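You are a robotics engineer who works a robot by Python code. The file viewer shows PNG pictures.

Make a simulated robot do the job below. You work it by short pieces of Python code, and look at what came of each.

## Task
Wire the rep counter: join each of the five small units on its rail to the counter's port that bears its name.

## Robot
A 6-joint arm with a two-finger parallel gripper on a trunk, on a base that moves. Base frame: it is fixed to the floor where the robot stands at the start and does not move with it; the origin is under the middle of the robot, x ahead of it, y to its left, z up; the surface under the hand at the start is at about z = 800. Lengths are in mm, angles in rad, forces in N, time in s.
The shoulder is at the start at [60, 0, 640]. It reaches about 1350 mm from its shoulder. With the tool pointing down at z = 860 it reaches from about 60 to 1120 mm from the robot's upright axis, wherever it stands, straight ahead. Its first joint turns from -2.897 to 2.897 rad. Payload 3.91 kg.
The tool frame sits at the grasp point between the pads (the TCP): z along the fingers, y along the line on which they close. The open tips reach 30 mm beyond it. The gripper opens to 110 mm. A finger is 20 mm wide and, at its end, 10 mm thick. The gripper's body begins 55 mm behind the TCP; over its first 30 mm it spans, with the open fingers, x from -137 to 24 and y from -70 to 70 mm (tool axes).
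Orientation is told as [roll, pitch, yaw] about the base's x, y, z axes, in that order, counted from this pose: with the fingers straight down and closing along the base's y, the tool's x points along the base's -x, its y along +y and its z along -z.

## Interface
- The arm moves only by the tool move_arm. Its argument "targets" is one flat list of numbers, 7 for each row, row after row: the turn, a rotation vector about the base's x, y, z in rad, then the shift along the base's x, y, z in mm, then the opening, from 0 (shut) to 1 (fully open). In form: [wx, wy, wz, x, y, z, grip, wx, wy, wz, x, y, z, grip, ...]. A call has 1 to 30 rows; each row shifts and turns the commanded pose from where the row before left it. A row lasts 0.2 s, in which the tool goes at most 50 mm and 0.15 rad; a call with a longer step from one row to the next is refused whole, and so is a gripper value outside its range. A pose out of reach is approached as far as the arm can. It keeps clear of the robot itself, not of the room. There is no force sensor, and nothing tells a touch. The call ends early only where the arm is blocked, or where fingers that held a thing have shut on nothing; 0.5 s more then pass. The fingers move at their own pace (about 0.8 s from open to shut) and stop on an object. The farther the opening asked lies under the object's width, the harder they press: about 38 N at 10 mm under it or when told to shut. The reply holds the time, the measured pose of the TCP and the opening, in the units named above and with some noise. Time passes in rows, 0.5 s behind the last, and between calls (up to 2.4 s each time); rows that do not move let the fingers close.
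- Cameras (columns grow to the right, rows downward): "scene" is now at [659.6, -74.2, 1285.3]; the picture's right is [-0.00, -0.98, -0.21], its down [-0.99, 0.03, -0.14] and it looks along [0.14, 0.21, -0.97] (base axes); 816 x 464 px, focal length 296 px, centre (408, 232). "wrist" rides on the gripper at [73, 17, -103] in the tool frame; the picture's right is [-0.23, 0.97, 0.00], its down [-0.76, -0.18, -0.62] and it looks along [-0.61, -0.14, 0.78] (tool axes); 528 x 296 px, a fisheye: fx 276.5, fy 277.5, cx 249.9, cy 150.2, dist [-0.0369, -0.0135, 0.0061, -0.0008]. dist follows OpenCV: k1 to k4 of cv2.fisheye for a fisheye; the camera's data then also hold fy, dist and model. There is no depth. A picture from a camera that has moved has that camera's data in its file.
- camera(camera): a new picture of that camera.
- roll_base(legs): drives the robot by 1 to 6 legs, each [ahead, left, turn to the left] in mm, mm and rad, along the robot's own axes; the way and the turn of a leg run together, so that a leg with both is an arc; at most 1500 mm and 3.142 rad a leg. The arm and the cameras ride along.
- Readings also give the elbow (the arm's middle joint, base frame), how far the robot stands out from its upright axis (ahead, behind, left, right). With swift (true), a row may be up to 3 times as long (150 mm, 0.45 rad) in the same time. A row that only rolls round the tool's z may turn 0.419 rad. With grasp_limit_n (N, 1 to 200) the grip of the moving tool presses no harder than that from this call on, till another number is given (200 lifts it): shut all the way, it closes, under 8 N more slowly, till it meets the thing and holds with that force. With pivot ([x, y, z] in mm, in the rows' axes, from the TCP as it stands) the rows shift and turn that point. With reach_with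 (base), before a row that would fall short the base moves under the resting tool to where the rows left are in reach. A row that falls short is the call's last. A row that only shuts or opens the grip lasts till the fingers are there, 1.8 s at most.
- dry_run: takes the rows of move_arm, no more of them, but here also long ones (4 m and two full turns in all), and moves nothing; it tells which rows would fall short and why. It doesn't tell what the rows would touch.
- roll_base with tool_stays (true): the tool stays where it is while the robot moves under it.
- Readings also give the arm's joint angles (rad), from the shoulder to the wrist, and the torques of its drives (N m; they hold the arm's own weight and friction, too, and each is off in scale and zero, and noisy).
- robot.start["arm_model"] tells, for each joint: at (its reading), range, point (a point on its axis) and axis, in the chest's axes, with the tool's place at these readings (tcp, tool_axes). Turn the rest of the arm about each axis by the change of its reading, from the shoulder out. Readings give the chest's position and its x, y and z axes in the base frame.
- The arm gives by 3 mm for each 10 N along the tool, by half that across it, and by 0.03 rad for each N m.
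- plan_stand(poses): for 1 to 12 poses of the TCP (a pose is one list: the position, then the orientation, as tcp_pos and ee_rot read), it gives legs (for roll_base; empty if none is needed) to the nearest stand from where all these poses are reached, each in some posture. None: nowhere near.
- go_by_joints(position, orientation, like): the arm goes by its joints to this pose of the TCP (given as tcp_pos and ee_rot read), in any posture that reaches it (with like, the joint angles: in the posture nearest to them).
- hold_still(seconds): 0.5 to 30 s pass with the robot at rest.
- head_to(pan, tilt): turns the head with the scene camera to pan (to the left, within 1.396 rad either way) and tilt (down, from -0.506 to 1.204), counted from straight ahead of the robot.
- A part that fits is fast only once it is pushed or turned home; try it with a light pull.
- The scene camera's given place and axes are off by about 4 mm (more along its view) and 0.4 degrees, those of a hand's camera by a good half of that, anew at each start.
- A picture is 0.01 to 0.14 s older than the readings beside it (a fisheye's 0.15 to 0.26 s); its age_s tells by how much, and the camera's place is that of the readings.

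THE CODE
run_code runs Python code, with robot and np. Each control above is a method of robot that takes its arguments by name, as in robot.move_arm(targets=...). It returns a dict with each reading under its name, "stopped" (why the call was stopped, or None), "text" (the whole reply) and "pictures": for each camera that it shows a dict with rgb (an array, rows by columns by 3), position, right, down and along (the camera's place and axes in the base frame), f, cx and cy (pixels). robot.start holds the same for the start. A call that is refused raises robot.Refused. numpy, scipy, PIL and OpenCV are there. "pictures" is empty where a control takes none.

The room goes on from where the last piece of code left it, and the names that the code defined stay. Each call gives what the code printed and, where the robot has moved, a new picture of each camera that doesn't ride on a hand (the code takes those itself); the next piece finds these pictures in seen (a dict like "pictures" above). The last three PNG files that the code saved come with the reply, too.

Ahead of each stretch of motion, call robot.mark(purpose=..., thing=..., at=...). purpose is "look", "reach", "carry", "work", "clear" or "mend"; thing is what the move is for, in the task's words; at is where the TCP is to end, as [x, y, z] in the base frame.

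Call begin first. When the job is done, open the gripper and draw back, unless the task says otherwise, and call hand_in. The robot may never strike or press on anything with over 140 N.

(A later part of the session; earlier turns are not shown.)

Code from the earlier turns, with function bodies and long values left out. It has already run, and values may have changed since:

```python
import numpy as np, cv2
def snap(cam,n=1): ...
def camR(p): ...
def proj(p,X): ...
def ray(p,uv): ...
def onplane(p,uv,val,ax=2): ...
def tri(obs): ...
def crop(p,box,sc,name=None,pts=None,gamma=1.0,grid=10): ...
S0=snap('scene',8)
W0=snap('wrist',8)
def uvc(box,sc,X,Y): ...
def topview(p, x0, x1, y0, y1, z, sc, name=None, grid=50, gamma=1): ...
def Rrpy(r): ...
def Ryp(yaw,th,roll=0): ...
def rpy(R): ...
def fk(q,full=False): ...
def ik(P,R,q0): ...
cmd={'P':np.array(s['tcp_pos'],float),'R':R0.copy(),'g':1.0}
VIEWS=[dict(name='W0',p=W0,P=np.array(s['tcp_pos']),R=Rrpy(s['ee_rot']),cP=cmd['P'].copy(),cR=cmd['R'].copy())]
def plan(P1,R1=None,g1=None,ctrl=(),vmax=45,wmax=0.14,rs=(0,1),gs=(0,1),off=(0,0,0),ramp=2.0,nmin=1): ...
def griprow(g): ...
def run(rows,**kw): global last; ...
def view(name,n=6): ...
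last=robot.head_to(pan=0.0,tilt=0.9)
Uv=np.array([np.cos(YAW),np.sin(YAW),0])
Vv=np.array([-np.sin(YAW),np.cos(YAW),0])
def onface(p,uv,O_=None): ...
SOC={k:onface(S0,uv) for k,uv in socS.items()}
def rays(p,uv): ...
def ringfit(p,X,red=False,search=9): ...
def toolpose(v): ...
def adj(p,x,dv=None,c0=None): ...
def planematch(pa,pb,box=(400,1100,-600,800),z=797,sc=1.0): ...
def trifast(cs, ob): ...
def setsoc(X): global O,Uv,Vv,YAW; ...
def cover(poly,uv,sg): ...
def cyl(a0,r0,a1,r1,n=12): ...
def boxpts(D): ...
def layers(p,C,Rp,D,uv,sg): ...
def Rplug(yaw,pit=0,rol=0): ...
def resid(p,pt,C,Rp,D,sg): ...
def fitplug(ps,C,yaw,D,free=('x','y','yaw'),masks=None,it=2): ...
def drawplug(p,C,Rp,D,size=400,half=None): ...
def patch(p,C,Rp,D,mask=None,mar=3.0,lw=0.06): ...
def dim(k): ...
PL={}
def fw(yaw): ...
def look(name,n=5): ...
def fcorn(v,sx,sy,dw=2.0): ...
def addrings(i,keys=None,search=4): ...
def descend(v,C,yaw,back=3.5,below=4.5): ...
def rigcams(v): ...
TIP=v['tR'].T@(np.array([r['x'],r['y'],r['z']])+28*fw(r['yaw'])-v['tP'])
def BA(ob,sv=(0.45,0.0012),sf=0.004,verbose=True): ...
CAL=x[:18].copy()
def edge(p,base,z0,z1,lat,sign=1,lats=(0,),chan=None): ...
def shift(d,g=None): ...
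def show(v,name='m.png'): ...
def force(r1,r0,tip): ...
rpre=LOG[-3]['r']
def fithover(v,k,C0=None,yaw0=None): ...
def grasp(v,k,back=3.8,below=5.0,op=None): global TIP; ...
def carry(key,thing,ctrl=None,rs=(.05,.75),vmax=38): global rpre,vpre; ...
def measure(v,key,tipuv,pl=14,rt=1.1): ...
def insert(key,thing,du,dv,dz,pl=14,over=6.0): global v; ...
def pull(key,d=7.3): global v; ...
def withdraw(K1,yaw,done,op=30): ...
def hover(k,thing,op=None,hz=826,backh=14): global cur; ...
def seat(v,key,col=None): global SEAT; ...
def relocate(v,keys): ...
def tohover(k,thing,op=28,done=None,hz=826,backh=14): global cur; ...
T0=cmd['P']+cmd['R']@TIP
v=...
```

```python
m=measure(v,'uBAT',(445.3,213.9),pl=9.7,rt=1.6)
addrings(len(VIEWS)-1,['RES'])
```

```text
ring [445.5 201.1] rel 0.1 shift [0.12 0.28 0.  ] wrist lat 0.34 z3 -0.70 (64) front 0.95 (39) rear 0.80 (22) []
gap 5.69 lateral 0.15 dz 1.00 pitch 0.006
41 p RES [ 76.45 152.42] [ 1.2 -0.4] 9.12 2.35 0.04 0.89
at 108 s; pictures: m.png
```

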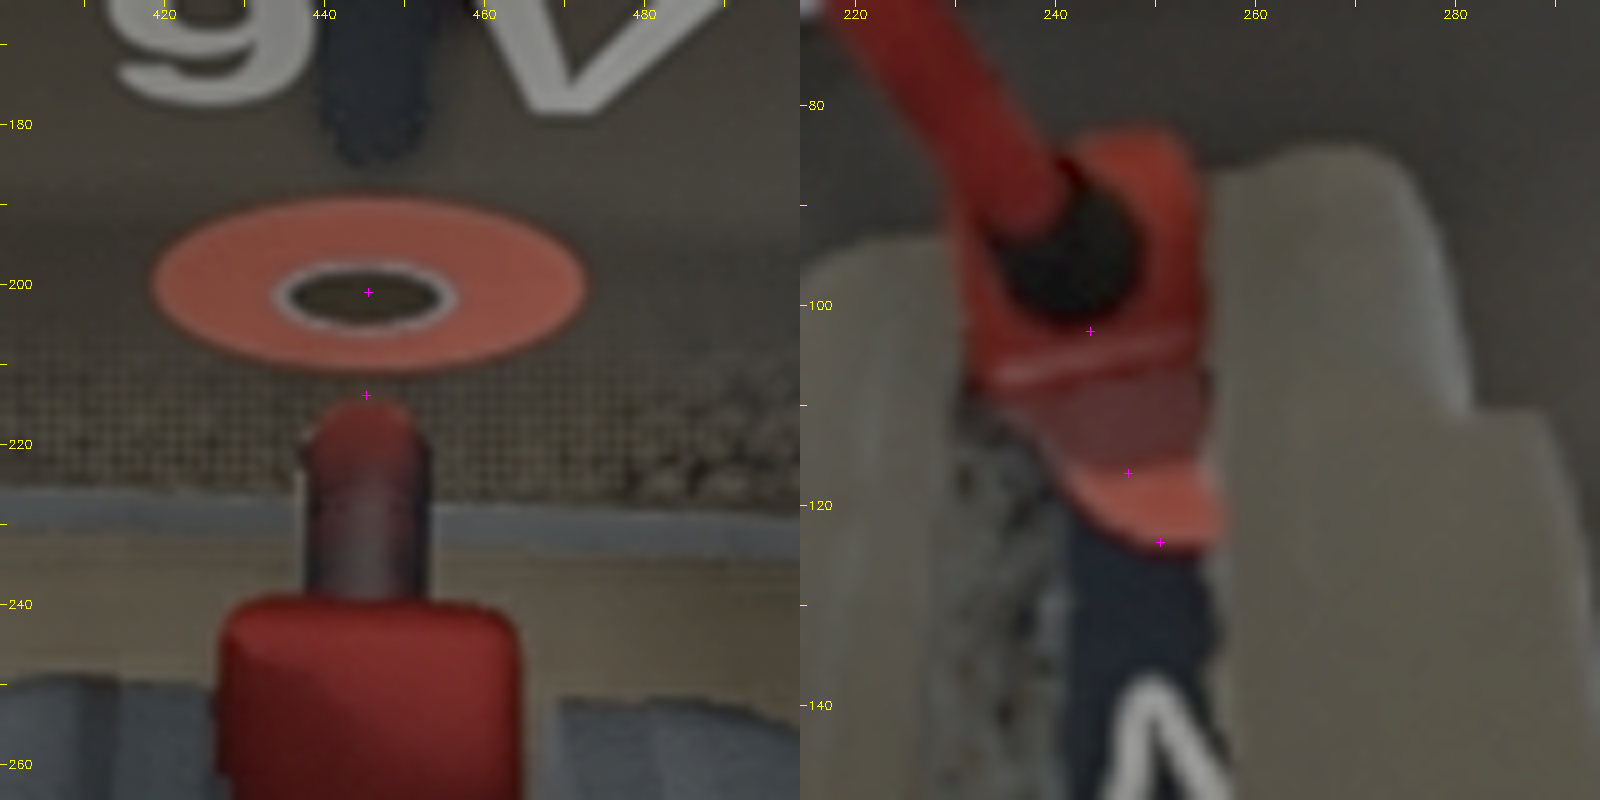

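```python
if insert('uBAT','red lead, left plug into BATTERY 9 V socket',-5.7,0.1,0.95,pl=9.6) and 27.4<SEAT<28.5: pull('uBAT',7.7)
```

```text
4 rows t 109.3 stopped None tcp [854.1 209.7 866.7] err [-2.9  1.4  1.2] rerr [ 0.003  0.002 -0.002] grip 11.0 
   q [-0.358, 0.22, 0.0, 1.808, -0.888, 0.534, 1.216] tau [1.17, -36.25, -0.36, -22.18, -0.82, -0.46, 0.19]
entry force [ 2.9 -1.  -1.3]
5 rows t 110.3 stopped None tcp [861.9 208.9 867.1] err [-5.   2.6  1.6] rerr [ 0.005  0.012 -0.005] grip 11.0 
   q [-0.351, 0.23, 0.0, 1.792, -0.86, 0.538, 1.187] tau [4.89, -36.96, -0.22, -28.4, -2.0, -1.84, 0.24]
s_uBAT cam in read tool [  74.21   16.55 -103.28] in cmd tool [  75.27   18.67 -109.28]
 tool-cmd [-6.24  1.99  0.63] [ 0.0024  0.012  -0.0046] head [0.072, 0.541] [-59.99   6.89 -39.92] out 893.0
moved u,v,z [15.19 -0.24 -0.47] cmd [21.3  -0.1  -0.95]
ring cc 0.77 at [446.1 242.4]  rear of body to ring: 28.12
force [15.6  0.4  1.9]
3 rows t 111.0 stopped None tcp [861.6 208.9 866.7] err [2.2 1.1 1.2] rerr [ 0.003 -0.001 -0.003] grip 11.0 
   q [-0.354, 0.227, 0.0, 1.801, -0.888, 0.531, 1.215] tau [0.28, -38.48, 0.01, -20.88, -0.11, 0.02, -0.01]
t_uBAT cam in read tool [  73.73   17.5  -103.22] in cmd tool [  71.47   19.36 -102.52]
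 tool-cmd [1.48 1.1  0.35] [ 0.0015  0.0003 -0.0048] head [0.072, 0.541] [-59.73   6.22 -39.97] out 891.0
moved u,v,z [15.23  0.44 -0.74] cmd [13.6  -0.1  -0.95]
ring cc 0.78 at [446.1 242.5]  rear of body to ring: 28.10
force [-3.7 -1.8 -0.9]
at 111 s; pictures: scene, m.png, t.png
```

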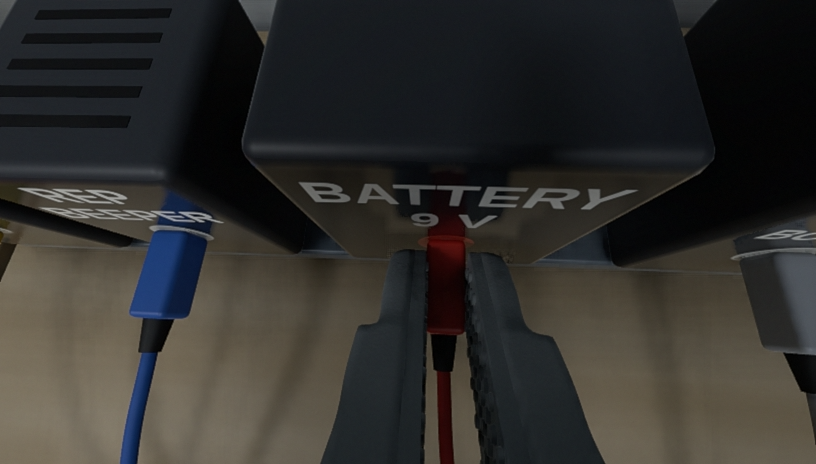

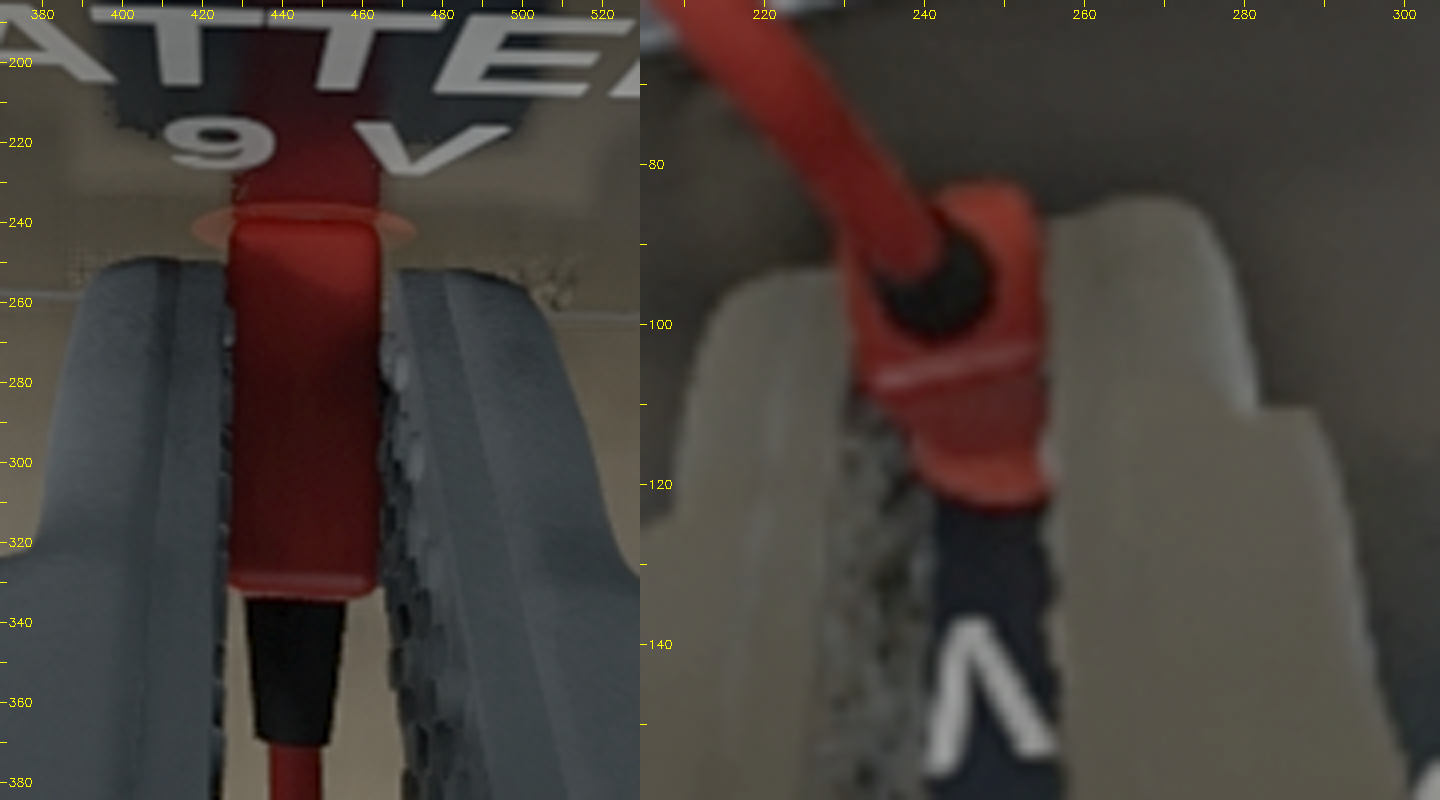

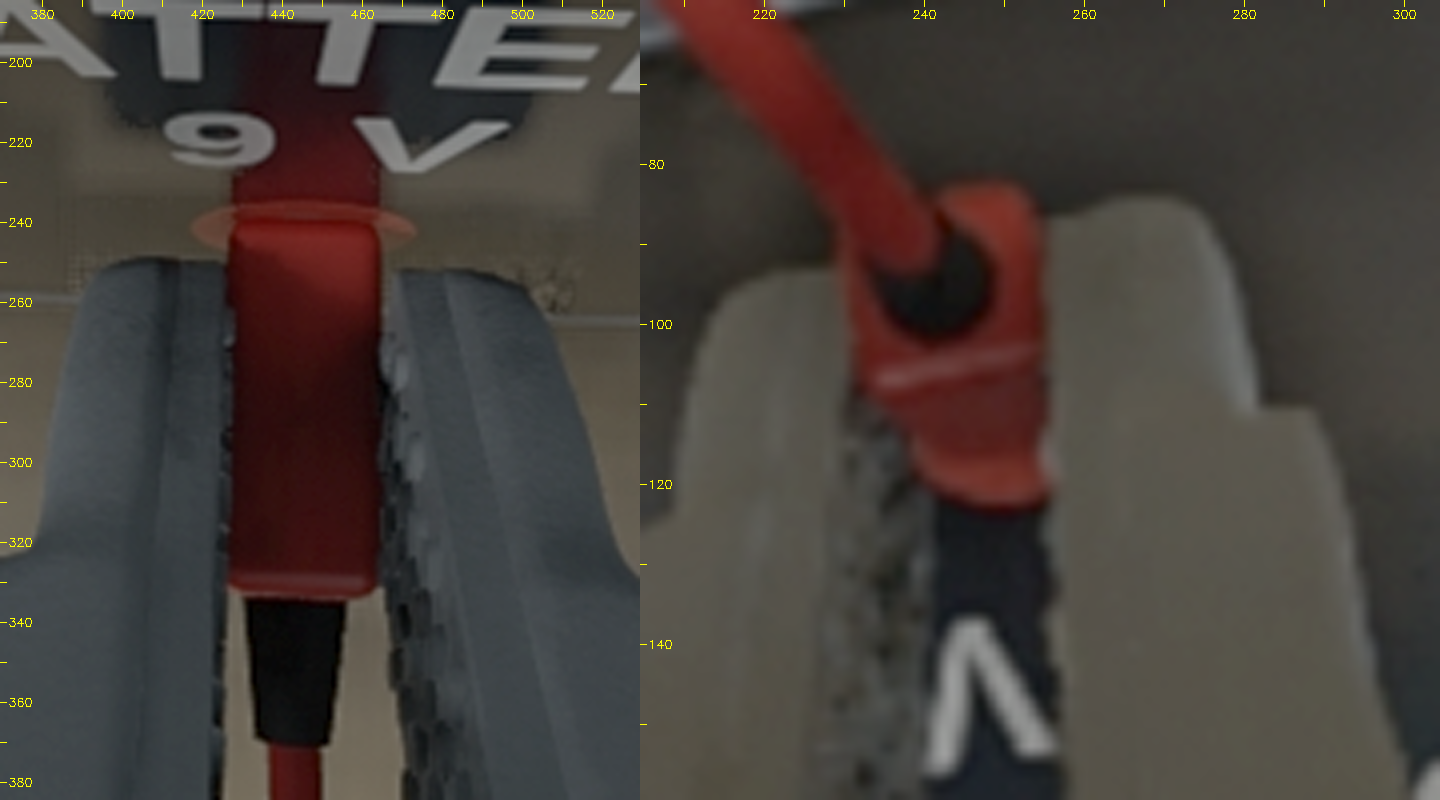

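```python
EM=np.array([-0.4,1.0,0.0])
v=tohover('greenL','green lead, left plug',done='red lead, left plug'); fithover(v,'greenL')
```

```text
1 rows t 111.6 stopped None tcp [858.4 207.6 866.7] err [-1.  -0.2  1.2] rerr [ 0.003 -0.001 -0.001] grip 27.9 
   q [-0.353, 0.225, 0.0, 1.803, -0.892, 0.531, 1.215] tau [-1.01, -40.04, -0.45, -22.2, -0.58, -0.43, 0.25]
15 rows t 115.2 stopped None tcp [575.9 361.5 854.4] err [-1.4  0.   1. ] rerr [-0.005  0.001 -0.005] grip 27.9 
   q [-0.421, -0.026, 0.0, 2.133, 1.038, 0.752, -1.616] tau [-1.16, -23.48, -0.36, -20.98, 0.83, -0.04, 0.24]
h_greenL cam in read tool [  73.68   17.16 -100.68] in cmd tool [  72.56   19.11 -101.87]
 tool-cmd [-0.75  1.11 -1.28] [-0.0047 -0.0013 -0.0056] head [0.072, 0.541] [-60.81   6.37 -40.8 ] out 625.0
greenL was [583.9 390.5 804.3] 1.344 now [584.12 390.99 802.54] 1.34 rms 2.69
at 115 s; pictures: scene, m.png
```

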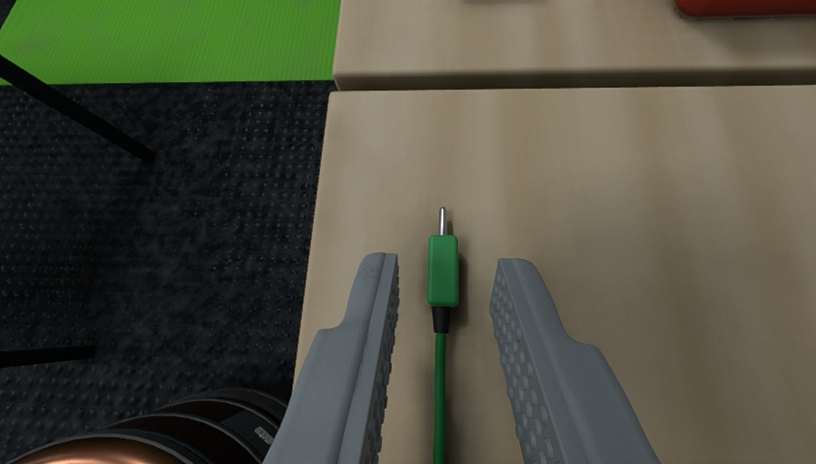

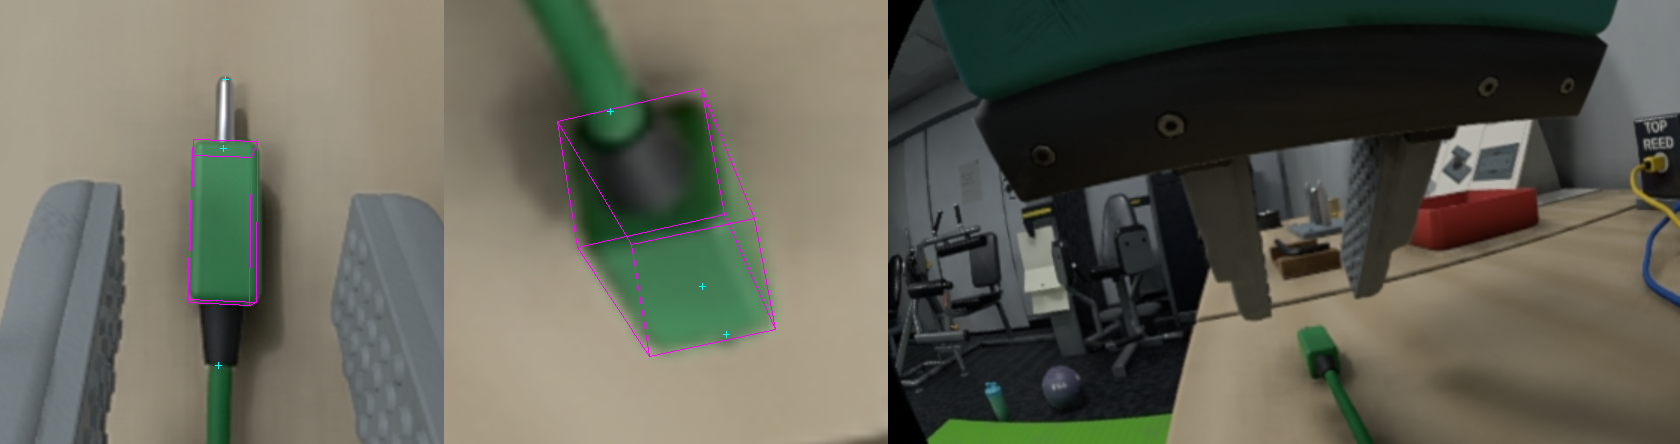

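```python
PL['greenL']=(PL['greenL'][0]+[0,0,0.3],PL['greenL'][1])
grasp(v,'greenL',back=3.8,op=24/110)
T0=cmd['P']+cmd['R']@TIP
EM=np.array([-0.8,0.0,0.2])
v=carry('RES','green lead, left plug to RESET port',ctrl=[T0+[10,-5,80],np.array([790,340,900]),SOC['RES']-90*Uv+[0,0,40]],rs=(.06,.78),vmax=38)
```

```text
K cmd [583.82 386.24 798.87]
6 rows t 116.9 stopped None tcp [579.4 370.9 826.5] err [-0.8 -0.   0.3] rerr [ 0.004 -0.    -0.002] grip 10.9 
   q [-0.431, 0.007, 0.0, 2.154, 1.103, 0.719, -1.686] tau [-0.42, -24.67, -0.17, -18.81, 0.55, 0.21, 0.24]
18 rows t 121.6 stopped None tcp [811.2  65.7 867.7] err [-0.2  0.6  1.1] rerr [ 0.004 -0.    -0.004] grip 10.9 
   q [-0.159, 0.094, 0.0, 1.967, -0.791, 0.38, 1.009] tau [-1.27, -31.92, -0.2, -21.8, -0.48, -0.66, 0.3]
p_RES cam in read tool [  72.27   17.06 -103.34] in cmd tool [  71.54   18.02 -104.37]
 tool-cmd [-0.19  0.09  1.37] [ 0.003   0.0013 -0.0049] head [0.072, 0.541] [-59.54   6.98 -39.39] out 842.0
at 122 s; pictures: scene, m.png
```

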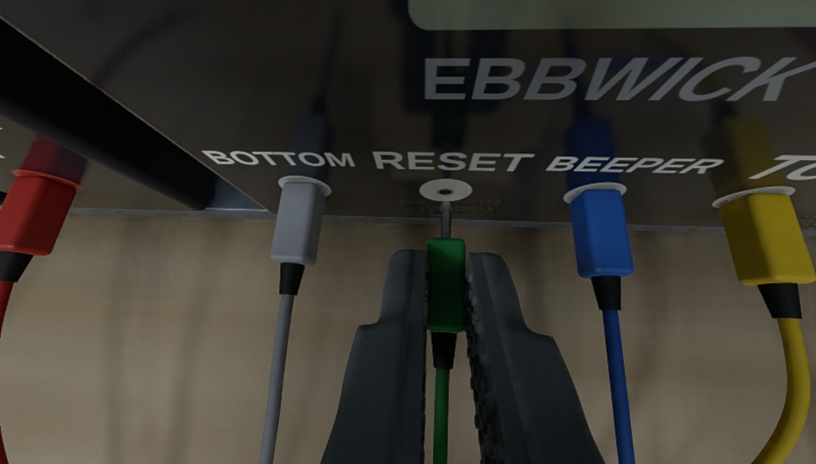

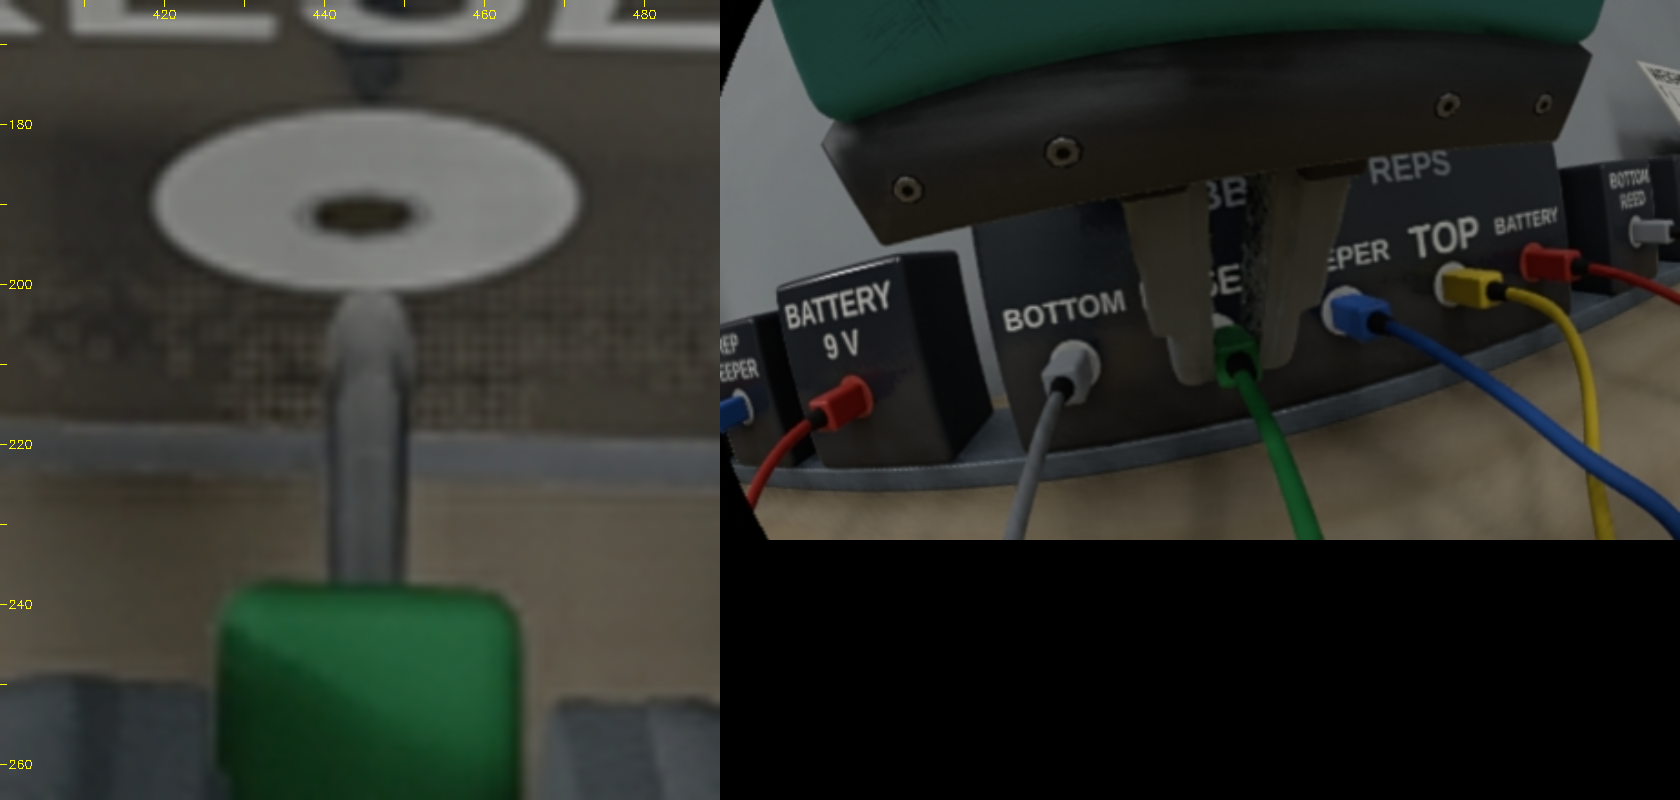

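```python
m=measure(v,'RES',(445.6,200.0))
```

```text
ring [445.1 190.6] rel 0.12 shift [0.06 0.53 0.  ] wrist lat 0.02 z3 -1.12 (48) front 2.14 (59) rear 2.04 (20) []
gap 4.93 lateral 0.01 dz 2.19 pitch 0.004
at 122 s; pictures: m.png
```

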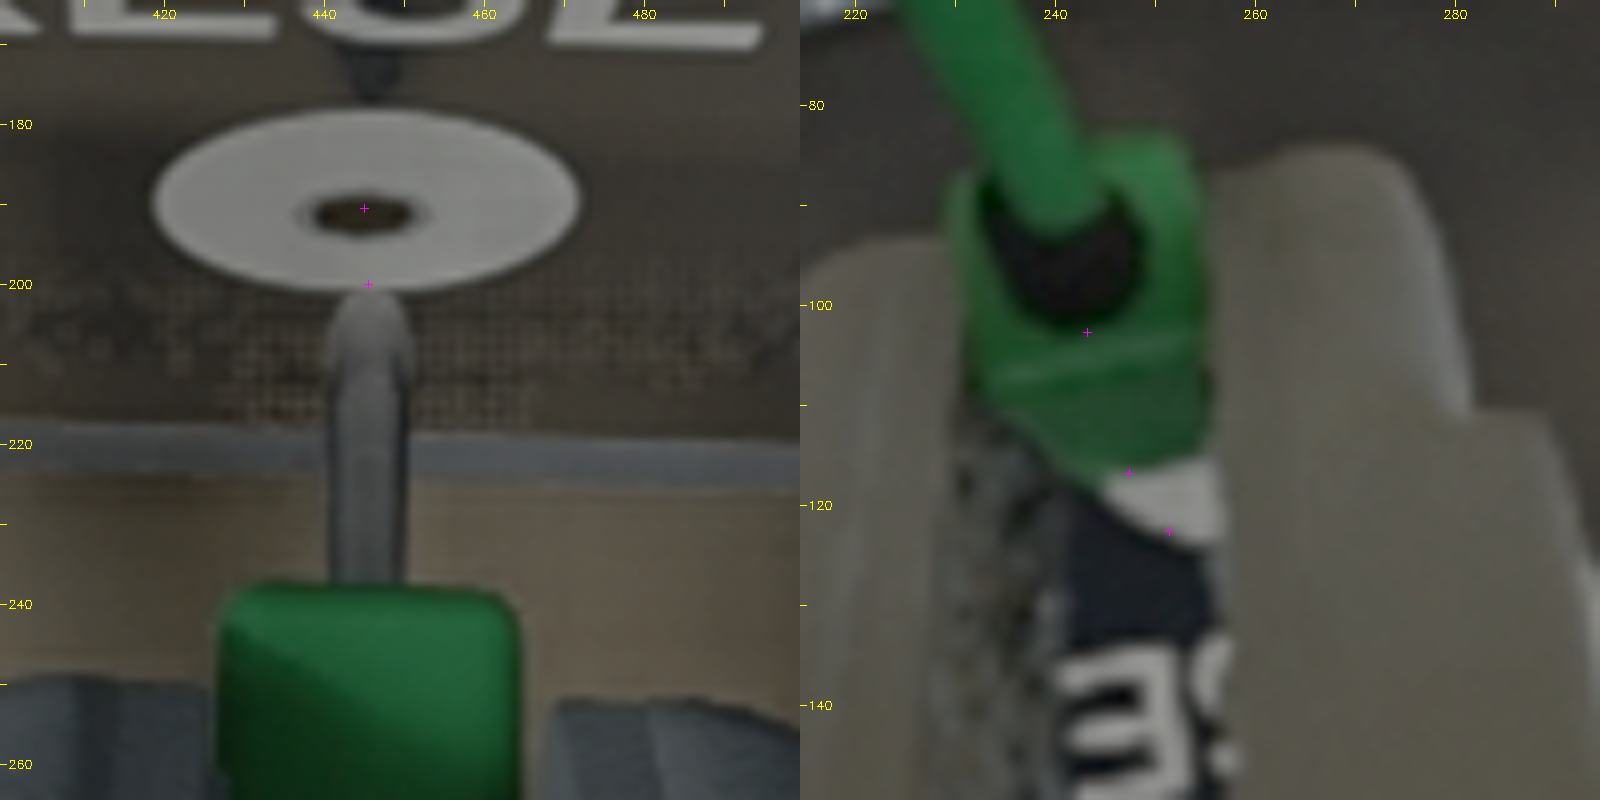

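```python
if insert('RES','green lead, left plug into RESET port',-4.8,-0.15,1.85) and 27.4<SEAT<28.5: pull('RES',7.6)
```

```text
4 rows t 122.8 stopped None tcp [819.1  64.5 866.5] err [-2.4  1.4  1.7] rerr [ 0.001  0.004 -0.006] grip 10.9 
   q [-0.154, 0.11, 0.0, 1.951, -0.782, 0.379, 0.995] tau [0.31, -31.7, -0.32, -22.94, -0.57, -0.98, 0.2]
entry force [ 3.9 -0.3 -0.1]
5 rows t 123.8 stopped None tcp [829.   62.6 866.4] err [-6.7  2.4  1.6] rerr [ 0.003  0.007 -0.006] grip 10.9 
   q [-0.148, 0.127, 0.0, 1.93, -0.761, 0.382, 0.972] tau [0.41, -27.88, -0.06, -26.16, -0.99, -2.42, 0.32]
s_RES cam in read tool [  72.38   16.94 -102.38] in cmd tool [  75.04   18.58 -109.23]
 tool-cmd [-6.07  1.65  1.37] [ 0.0008  0.0075 -0.0063] head [0.072, 0.541] [-59.9    6.75 -39.65] out 861.0
moved u,v,z [18.73  0.49 -1.85] cmd [24.8   0.15 -1.85]
ring cc 0.80 at [445.5 240.7]  rear of body to ring: 27.98
force [15.3  2.4 -1.6]
3 rows t 124.5 stopped None tcp [828.7  62.6 865.9] err [0.4 0.8 1.1] rerr [ 0.002 -0.003 -0.004] grip 10.9 
   q [-0.15, 0.122, 0.0, 1.937, -0.792, 0.372, 1.002] tau [-2.51, -30.84, -0.34, -17.89, 0.5, -0.06, -0.08]
t_RES cam in read tool [  73.15   17.7  -103.12] in cmd tool [  72.32   19.09 -103.52]
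 tool-cmd [0.12 0.91 0.71] [ 0.0021 -0.0025 -0.0065] head [0.072, 0.541] [-60.74   6.24 -39.07] out 860.0
moved u,v,z [17.34  1.02 -2.51] cmd [17.2   0.15 -1.85]
ring cc 0.81 at [445.4 240.7]  rear of body to ring: 28.00
force [-6.4  1.2 -3.4]
at 125 s; pictures: scene, m.png, t.png
```

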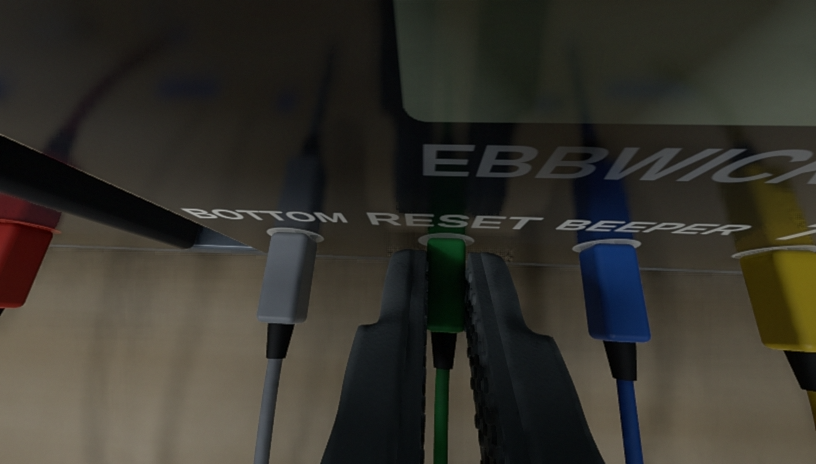

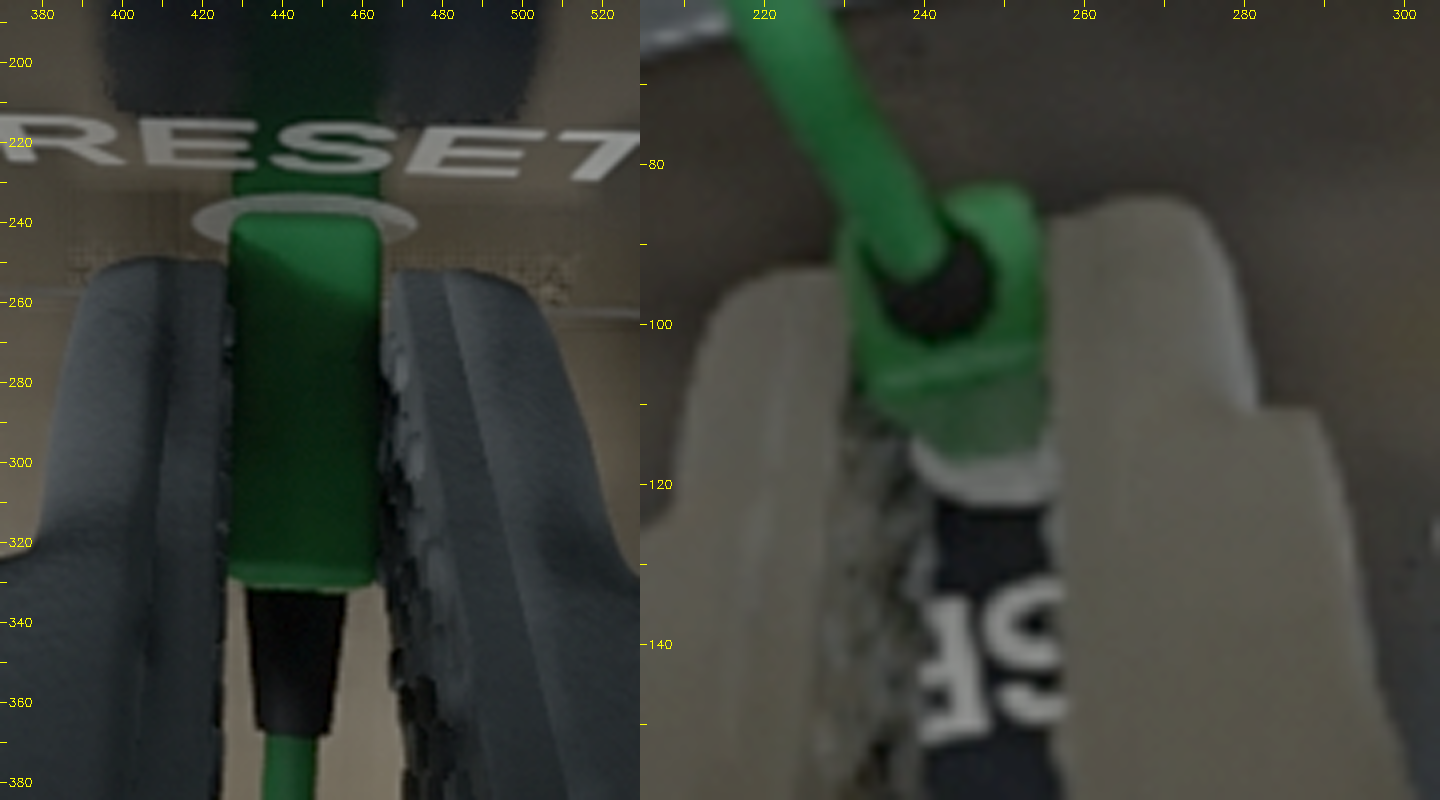

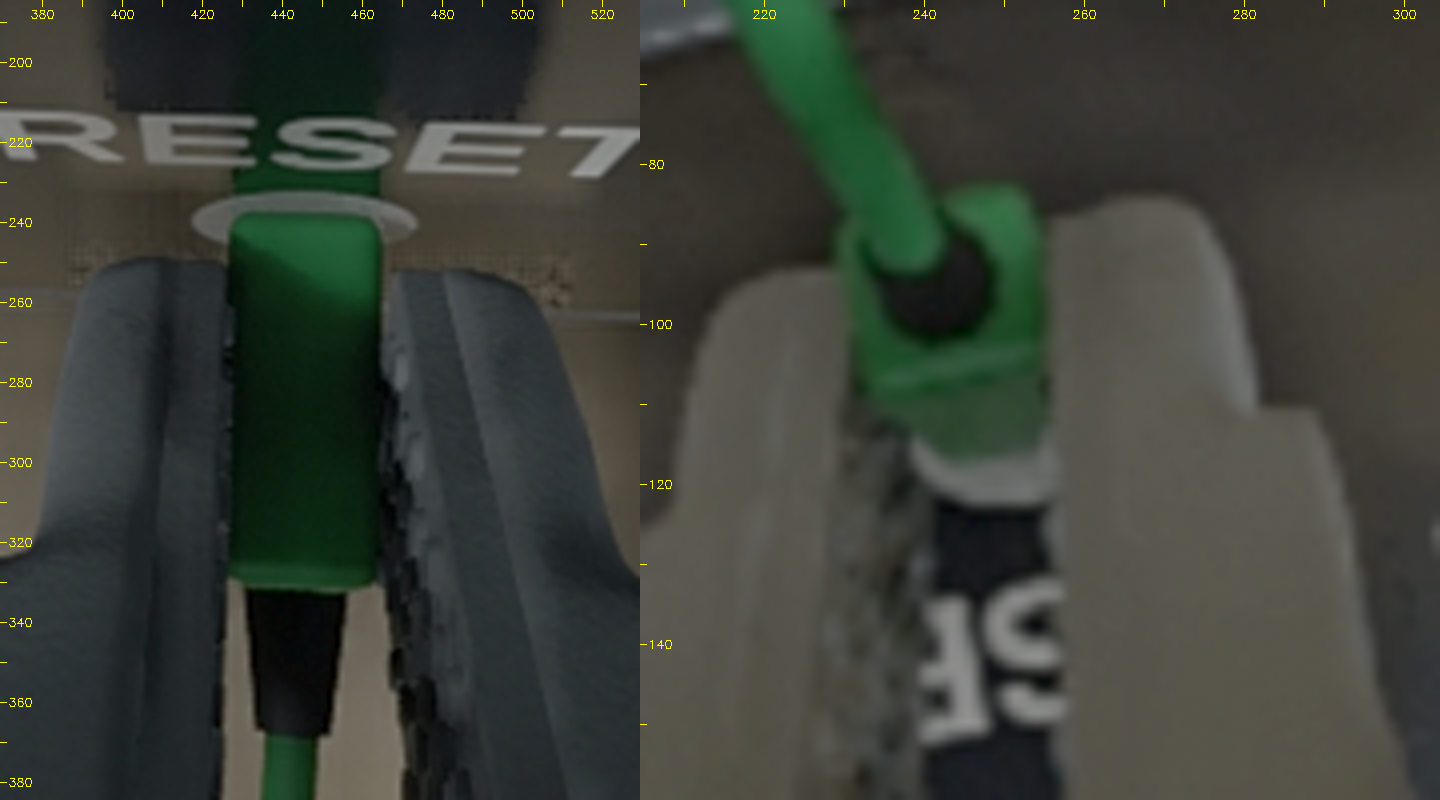

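```python
v=withdraw((520,-130,905),-1.45,'green lead, left plug',op=27)
crop(v['cp'],(0,0,528,296),2,'a.png',grid=20)
```

```text
14 rows t 128.1 stopped None tcp [ 517.6 -113.3  933.3] err [-0.5  1.1  0.9] rerr [ 0.004  0.    -0.004] grip 27.0 
   q [-0.086, -0.225, 0.0, 2.166, -0.876, 1.3, 1.833] tau [-0.62, -12.51, -0.14, -22.12, -1.06, 0.12, 0.26]
mid cam in read tool [  72.62   17.01 -103.26] in cmd tool [  72.24   17.14 -104.95]
 tool-cmd [-1.03  1.03  1.03] [ 0.0039  0.0036 -0.0047] head [0.072, 0.541] [-59.74   7.17 -39.29] out 571.0
at 128 s; pictures: scene, top.png, a.png
```

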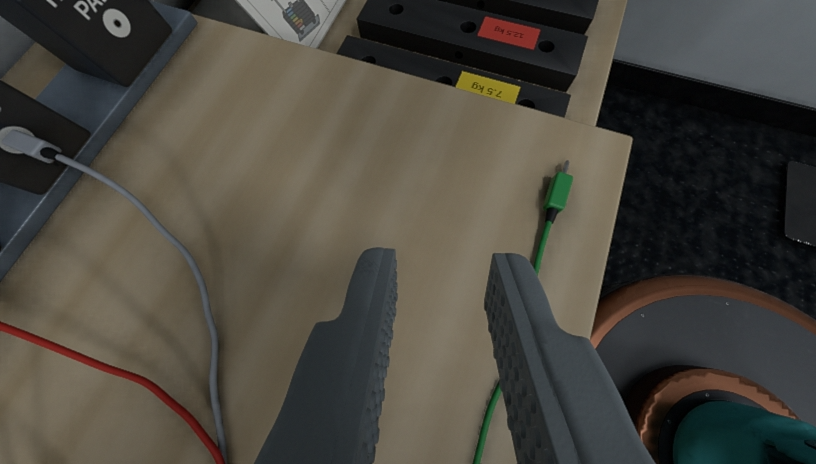

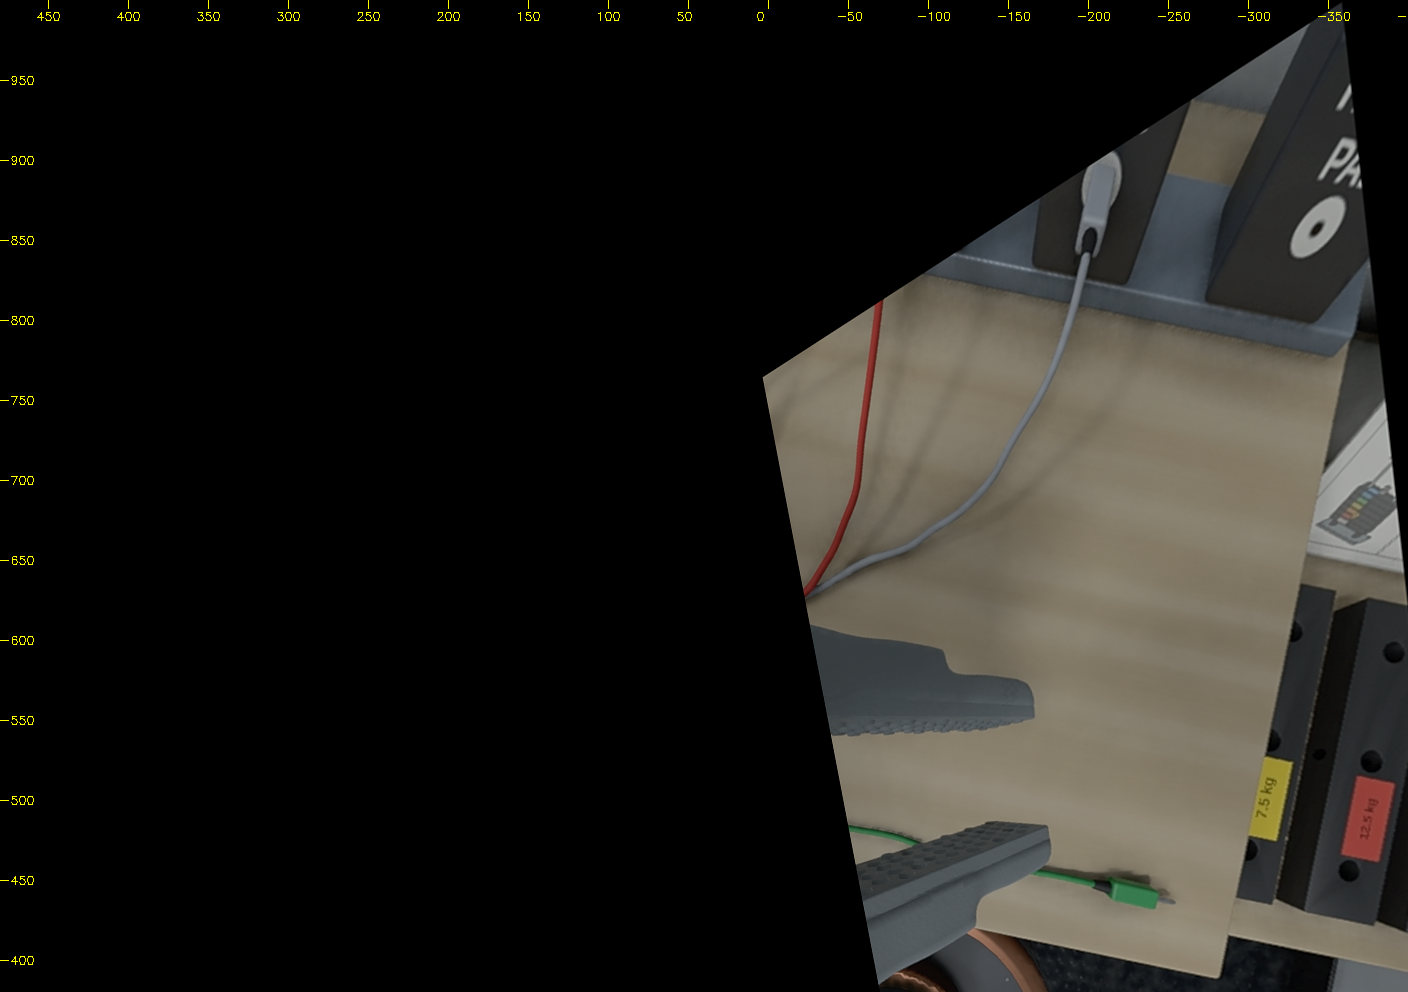

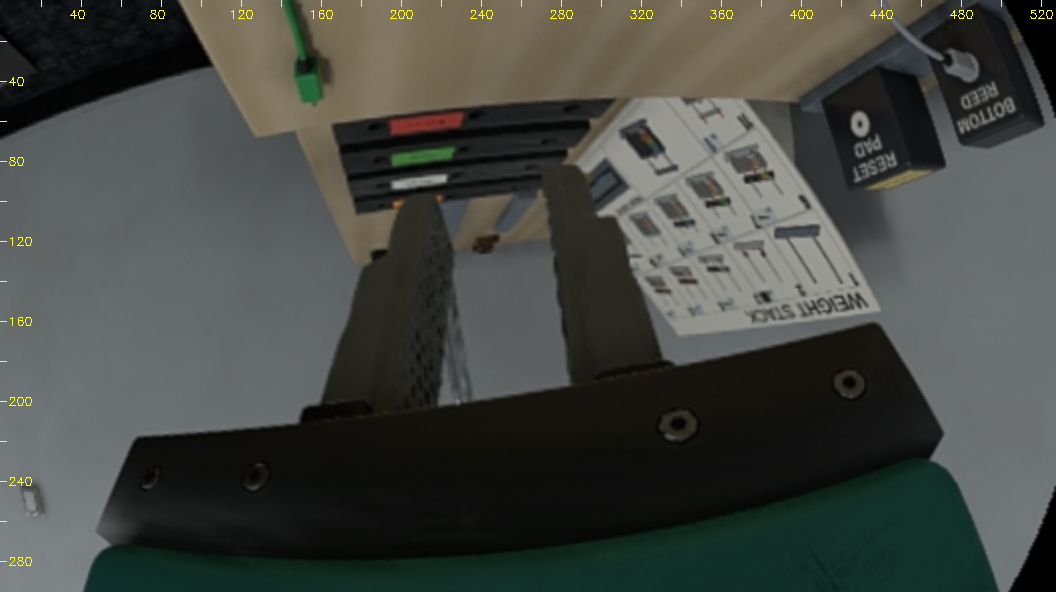

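```python
s0=adj(S0,CAL[9:18]); w0=adj(W0,CAL[:9])
n=np.cross(ray(s0,(671,240)),ray(s0,(815,90)))
for p_,uv in ((w0,(153,97)),(w0,(142,211)),(v['cp'],(439,155)),(v['cp'],(400,95))):
    d=ray(p_,uv); Xp=p_['position']+d*((s0['position']-p_['position'])@n)/(d@n); print(Xp.round(),'u,v from uRES',round((Xp-SOC['uRES'])@Uv),round((Xp-SOC['uRES'])@Vv))
relocate(v,['greenR'])
EM=np.array([-0.8,0.7,0.0])
v=hover('greenR','green lead, right plug'); fithover(v,'greenR')
```

```text
[ 706. -379.  747.] u,v from uRES -66 -96
[ 856. -408.  982.] u,v from uRES 86 -94
[ 815. -371.  978.] u,v from uRES 38 -66
[ 750. -359.  875.] u,v from uRES -27 -68
greenR [ 443.4 -225.3  804.3] -1.796 [443.201, -225.266, 804.3, -1.795, 2.001]
5 rows t 129.6 stopped None tcp [ 449.1 -195.7  855. ] err [-0.7  0.6  1.6] rerr [ 0.004 -0.002 -0.004] grip 27.0 
   q [0.113, -0.199, 0.0, 2.3, -0.871, 1.299, 2.049] tau [-0.89, -12.07, -0.15, -19.99, -1.11, 0.34, 0.3]
h_greenR cam in read tool [  72.95   17.47 -101.32] in cmd tool [  71.45   17.06 -103.03]
 tool-cmd [-1.1  -0.6   0.41] [ 0.003  -0.0011 -0.0048] head [0.072, 0.541] [-59.26   6.24 -40.24] out 547.0
greenR was [ 443.2 -225.3  804.3] -1.795 now [ 443.62 -225.47  804.2 ] -1.784 rms 2.86
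at 130 s; pictures: scene, m.png
```

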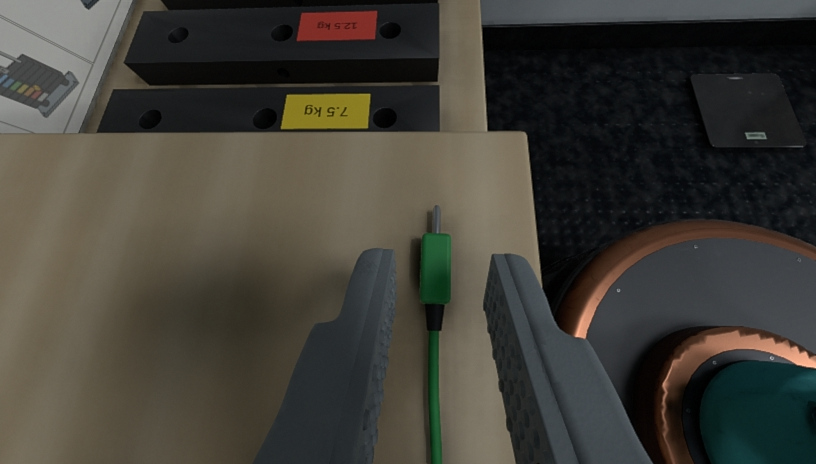

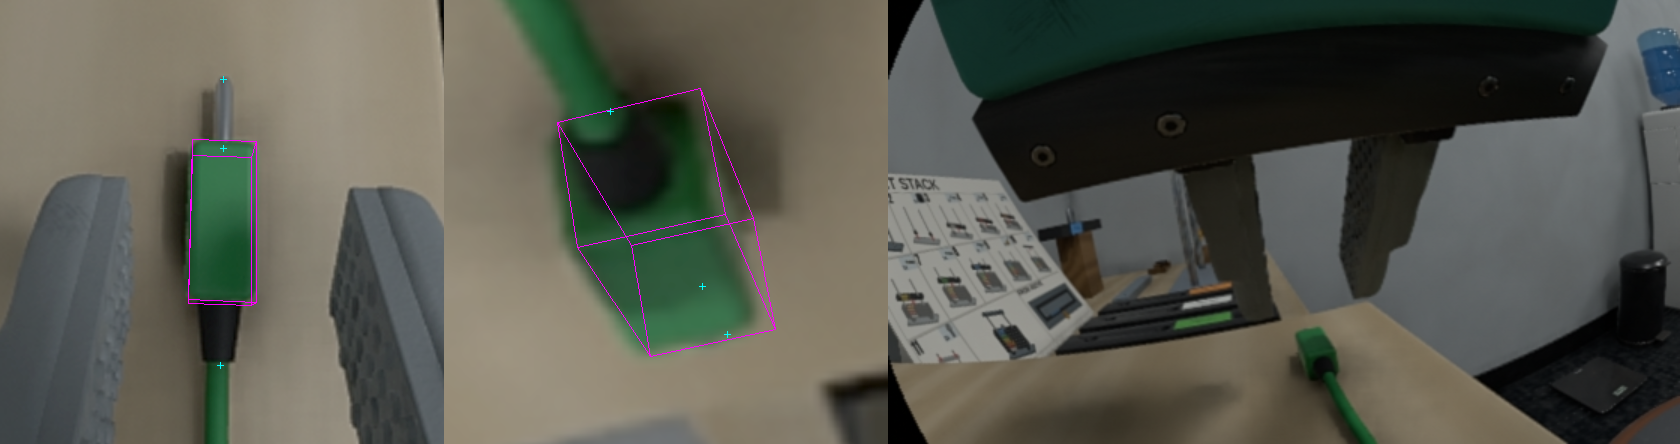

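```python
PL['greenR']=(PL['greenR'][0]+[-0.4,0,0],PL['greenR'][1])
grasp(v,'greenR',back=3.7,op=24/110)
T0=cmd['P']+cmd['R']@TIP
EM=np.array([-0.5,0.0,0.3])
v=carry('uRES','green lead, right plug to RESET PAD socket',ctrl=[T0+[5,0,75],SOC['uRES']-96*Uv+[0,0,10]],rs=(.05,.8),vmax=34)
```

```text
K cmd [ 444.95 -221.91  798.87]
6 rows t 131.4 stopped None tcp [ 447.6 -206.4  827.2] err [-0.7  0.1  1. ] rerr [ 0.002  0.    -0.007] grip 10.7 
   q [0.136, -0.176, 0.0, 2.335, -0.895, 1.243, 2.075] tau [-0.74, -13.29, -0.09, -19.28, -1.06, 0.44, 0.2]
18 rows t 135.7 stopped None tcp [ 738.7 -287.1  866.8] err [-0.   0.4  0. ] rerr [ 0.001 -0.001 -0.009] grip 10.7 
   q [0.45, 0.061, 0.0, 2.009, 0.639, 0.304, -0.778] tau [-1.19, -29.46, -0.27, -22.18, 0.23, -1.02, 0.25]
p_uRES cam in read tool [  71.16   17.78 -103.44] in cmd tool [  71.21   19.2  -103.36]
 tool-cmd [0.81 0.56 0.91] [ 0.0011  0.0022 -0.0088] head [0.072, 0.541] [-58.65   5.58 -39.7 ] out 770.0
at 136 s; pictures: scene, m.png
```

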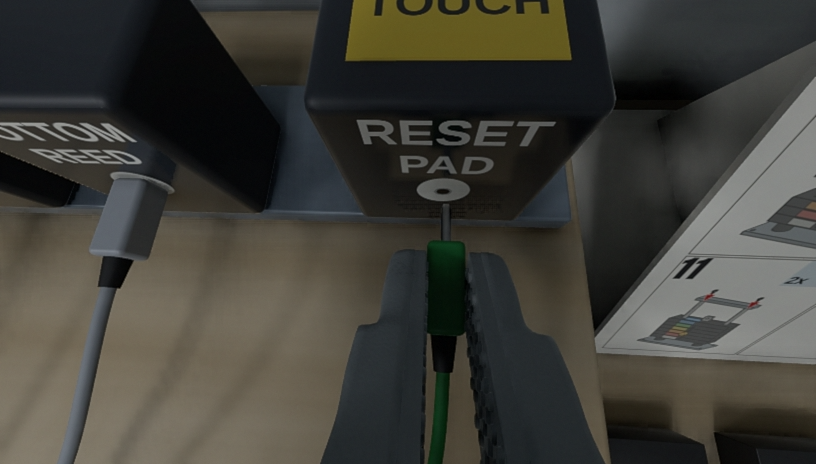

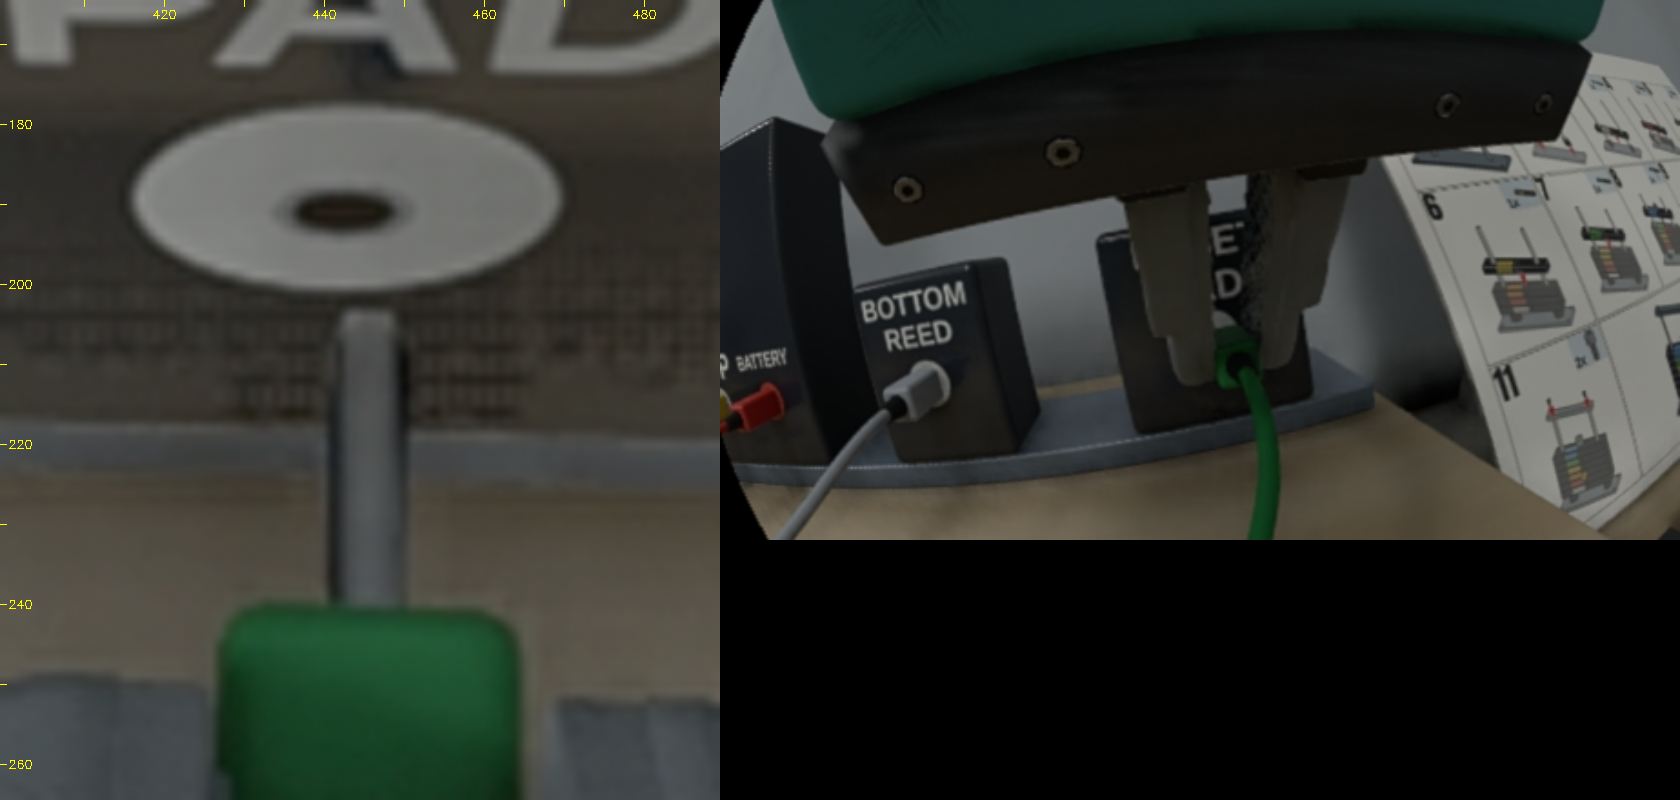

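```python
m=measure(v,'uRES',(445.6,202.8))
```

```text
ring [442.5 190.3] rel 0.11 shift [-0.26  0.6   0.  ] wrist lat 1.43 z3 0.20 (47) front 0.36 (47) rear 0.36 (13) []
gap 5.24 lateral -1.01 dz 0.36 pitch -0.000
at 136 s; pictures: m.png
```

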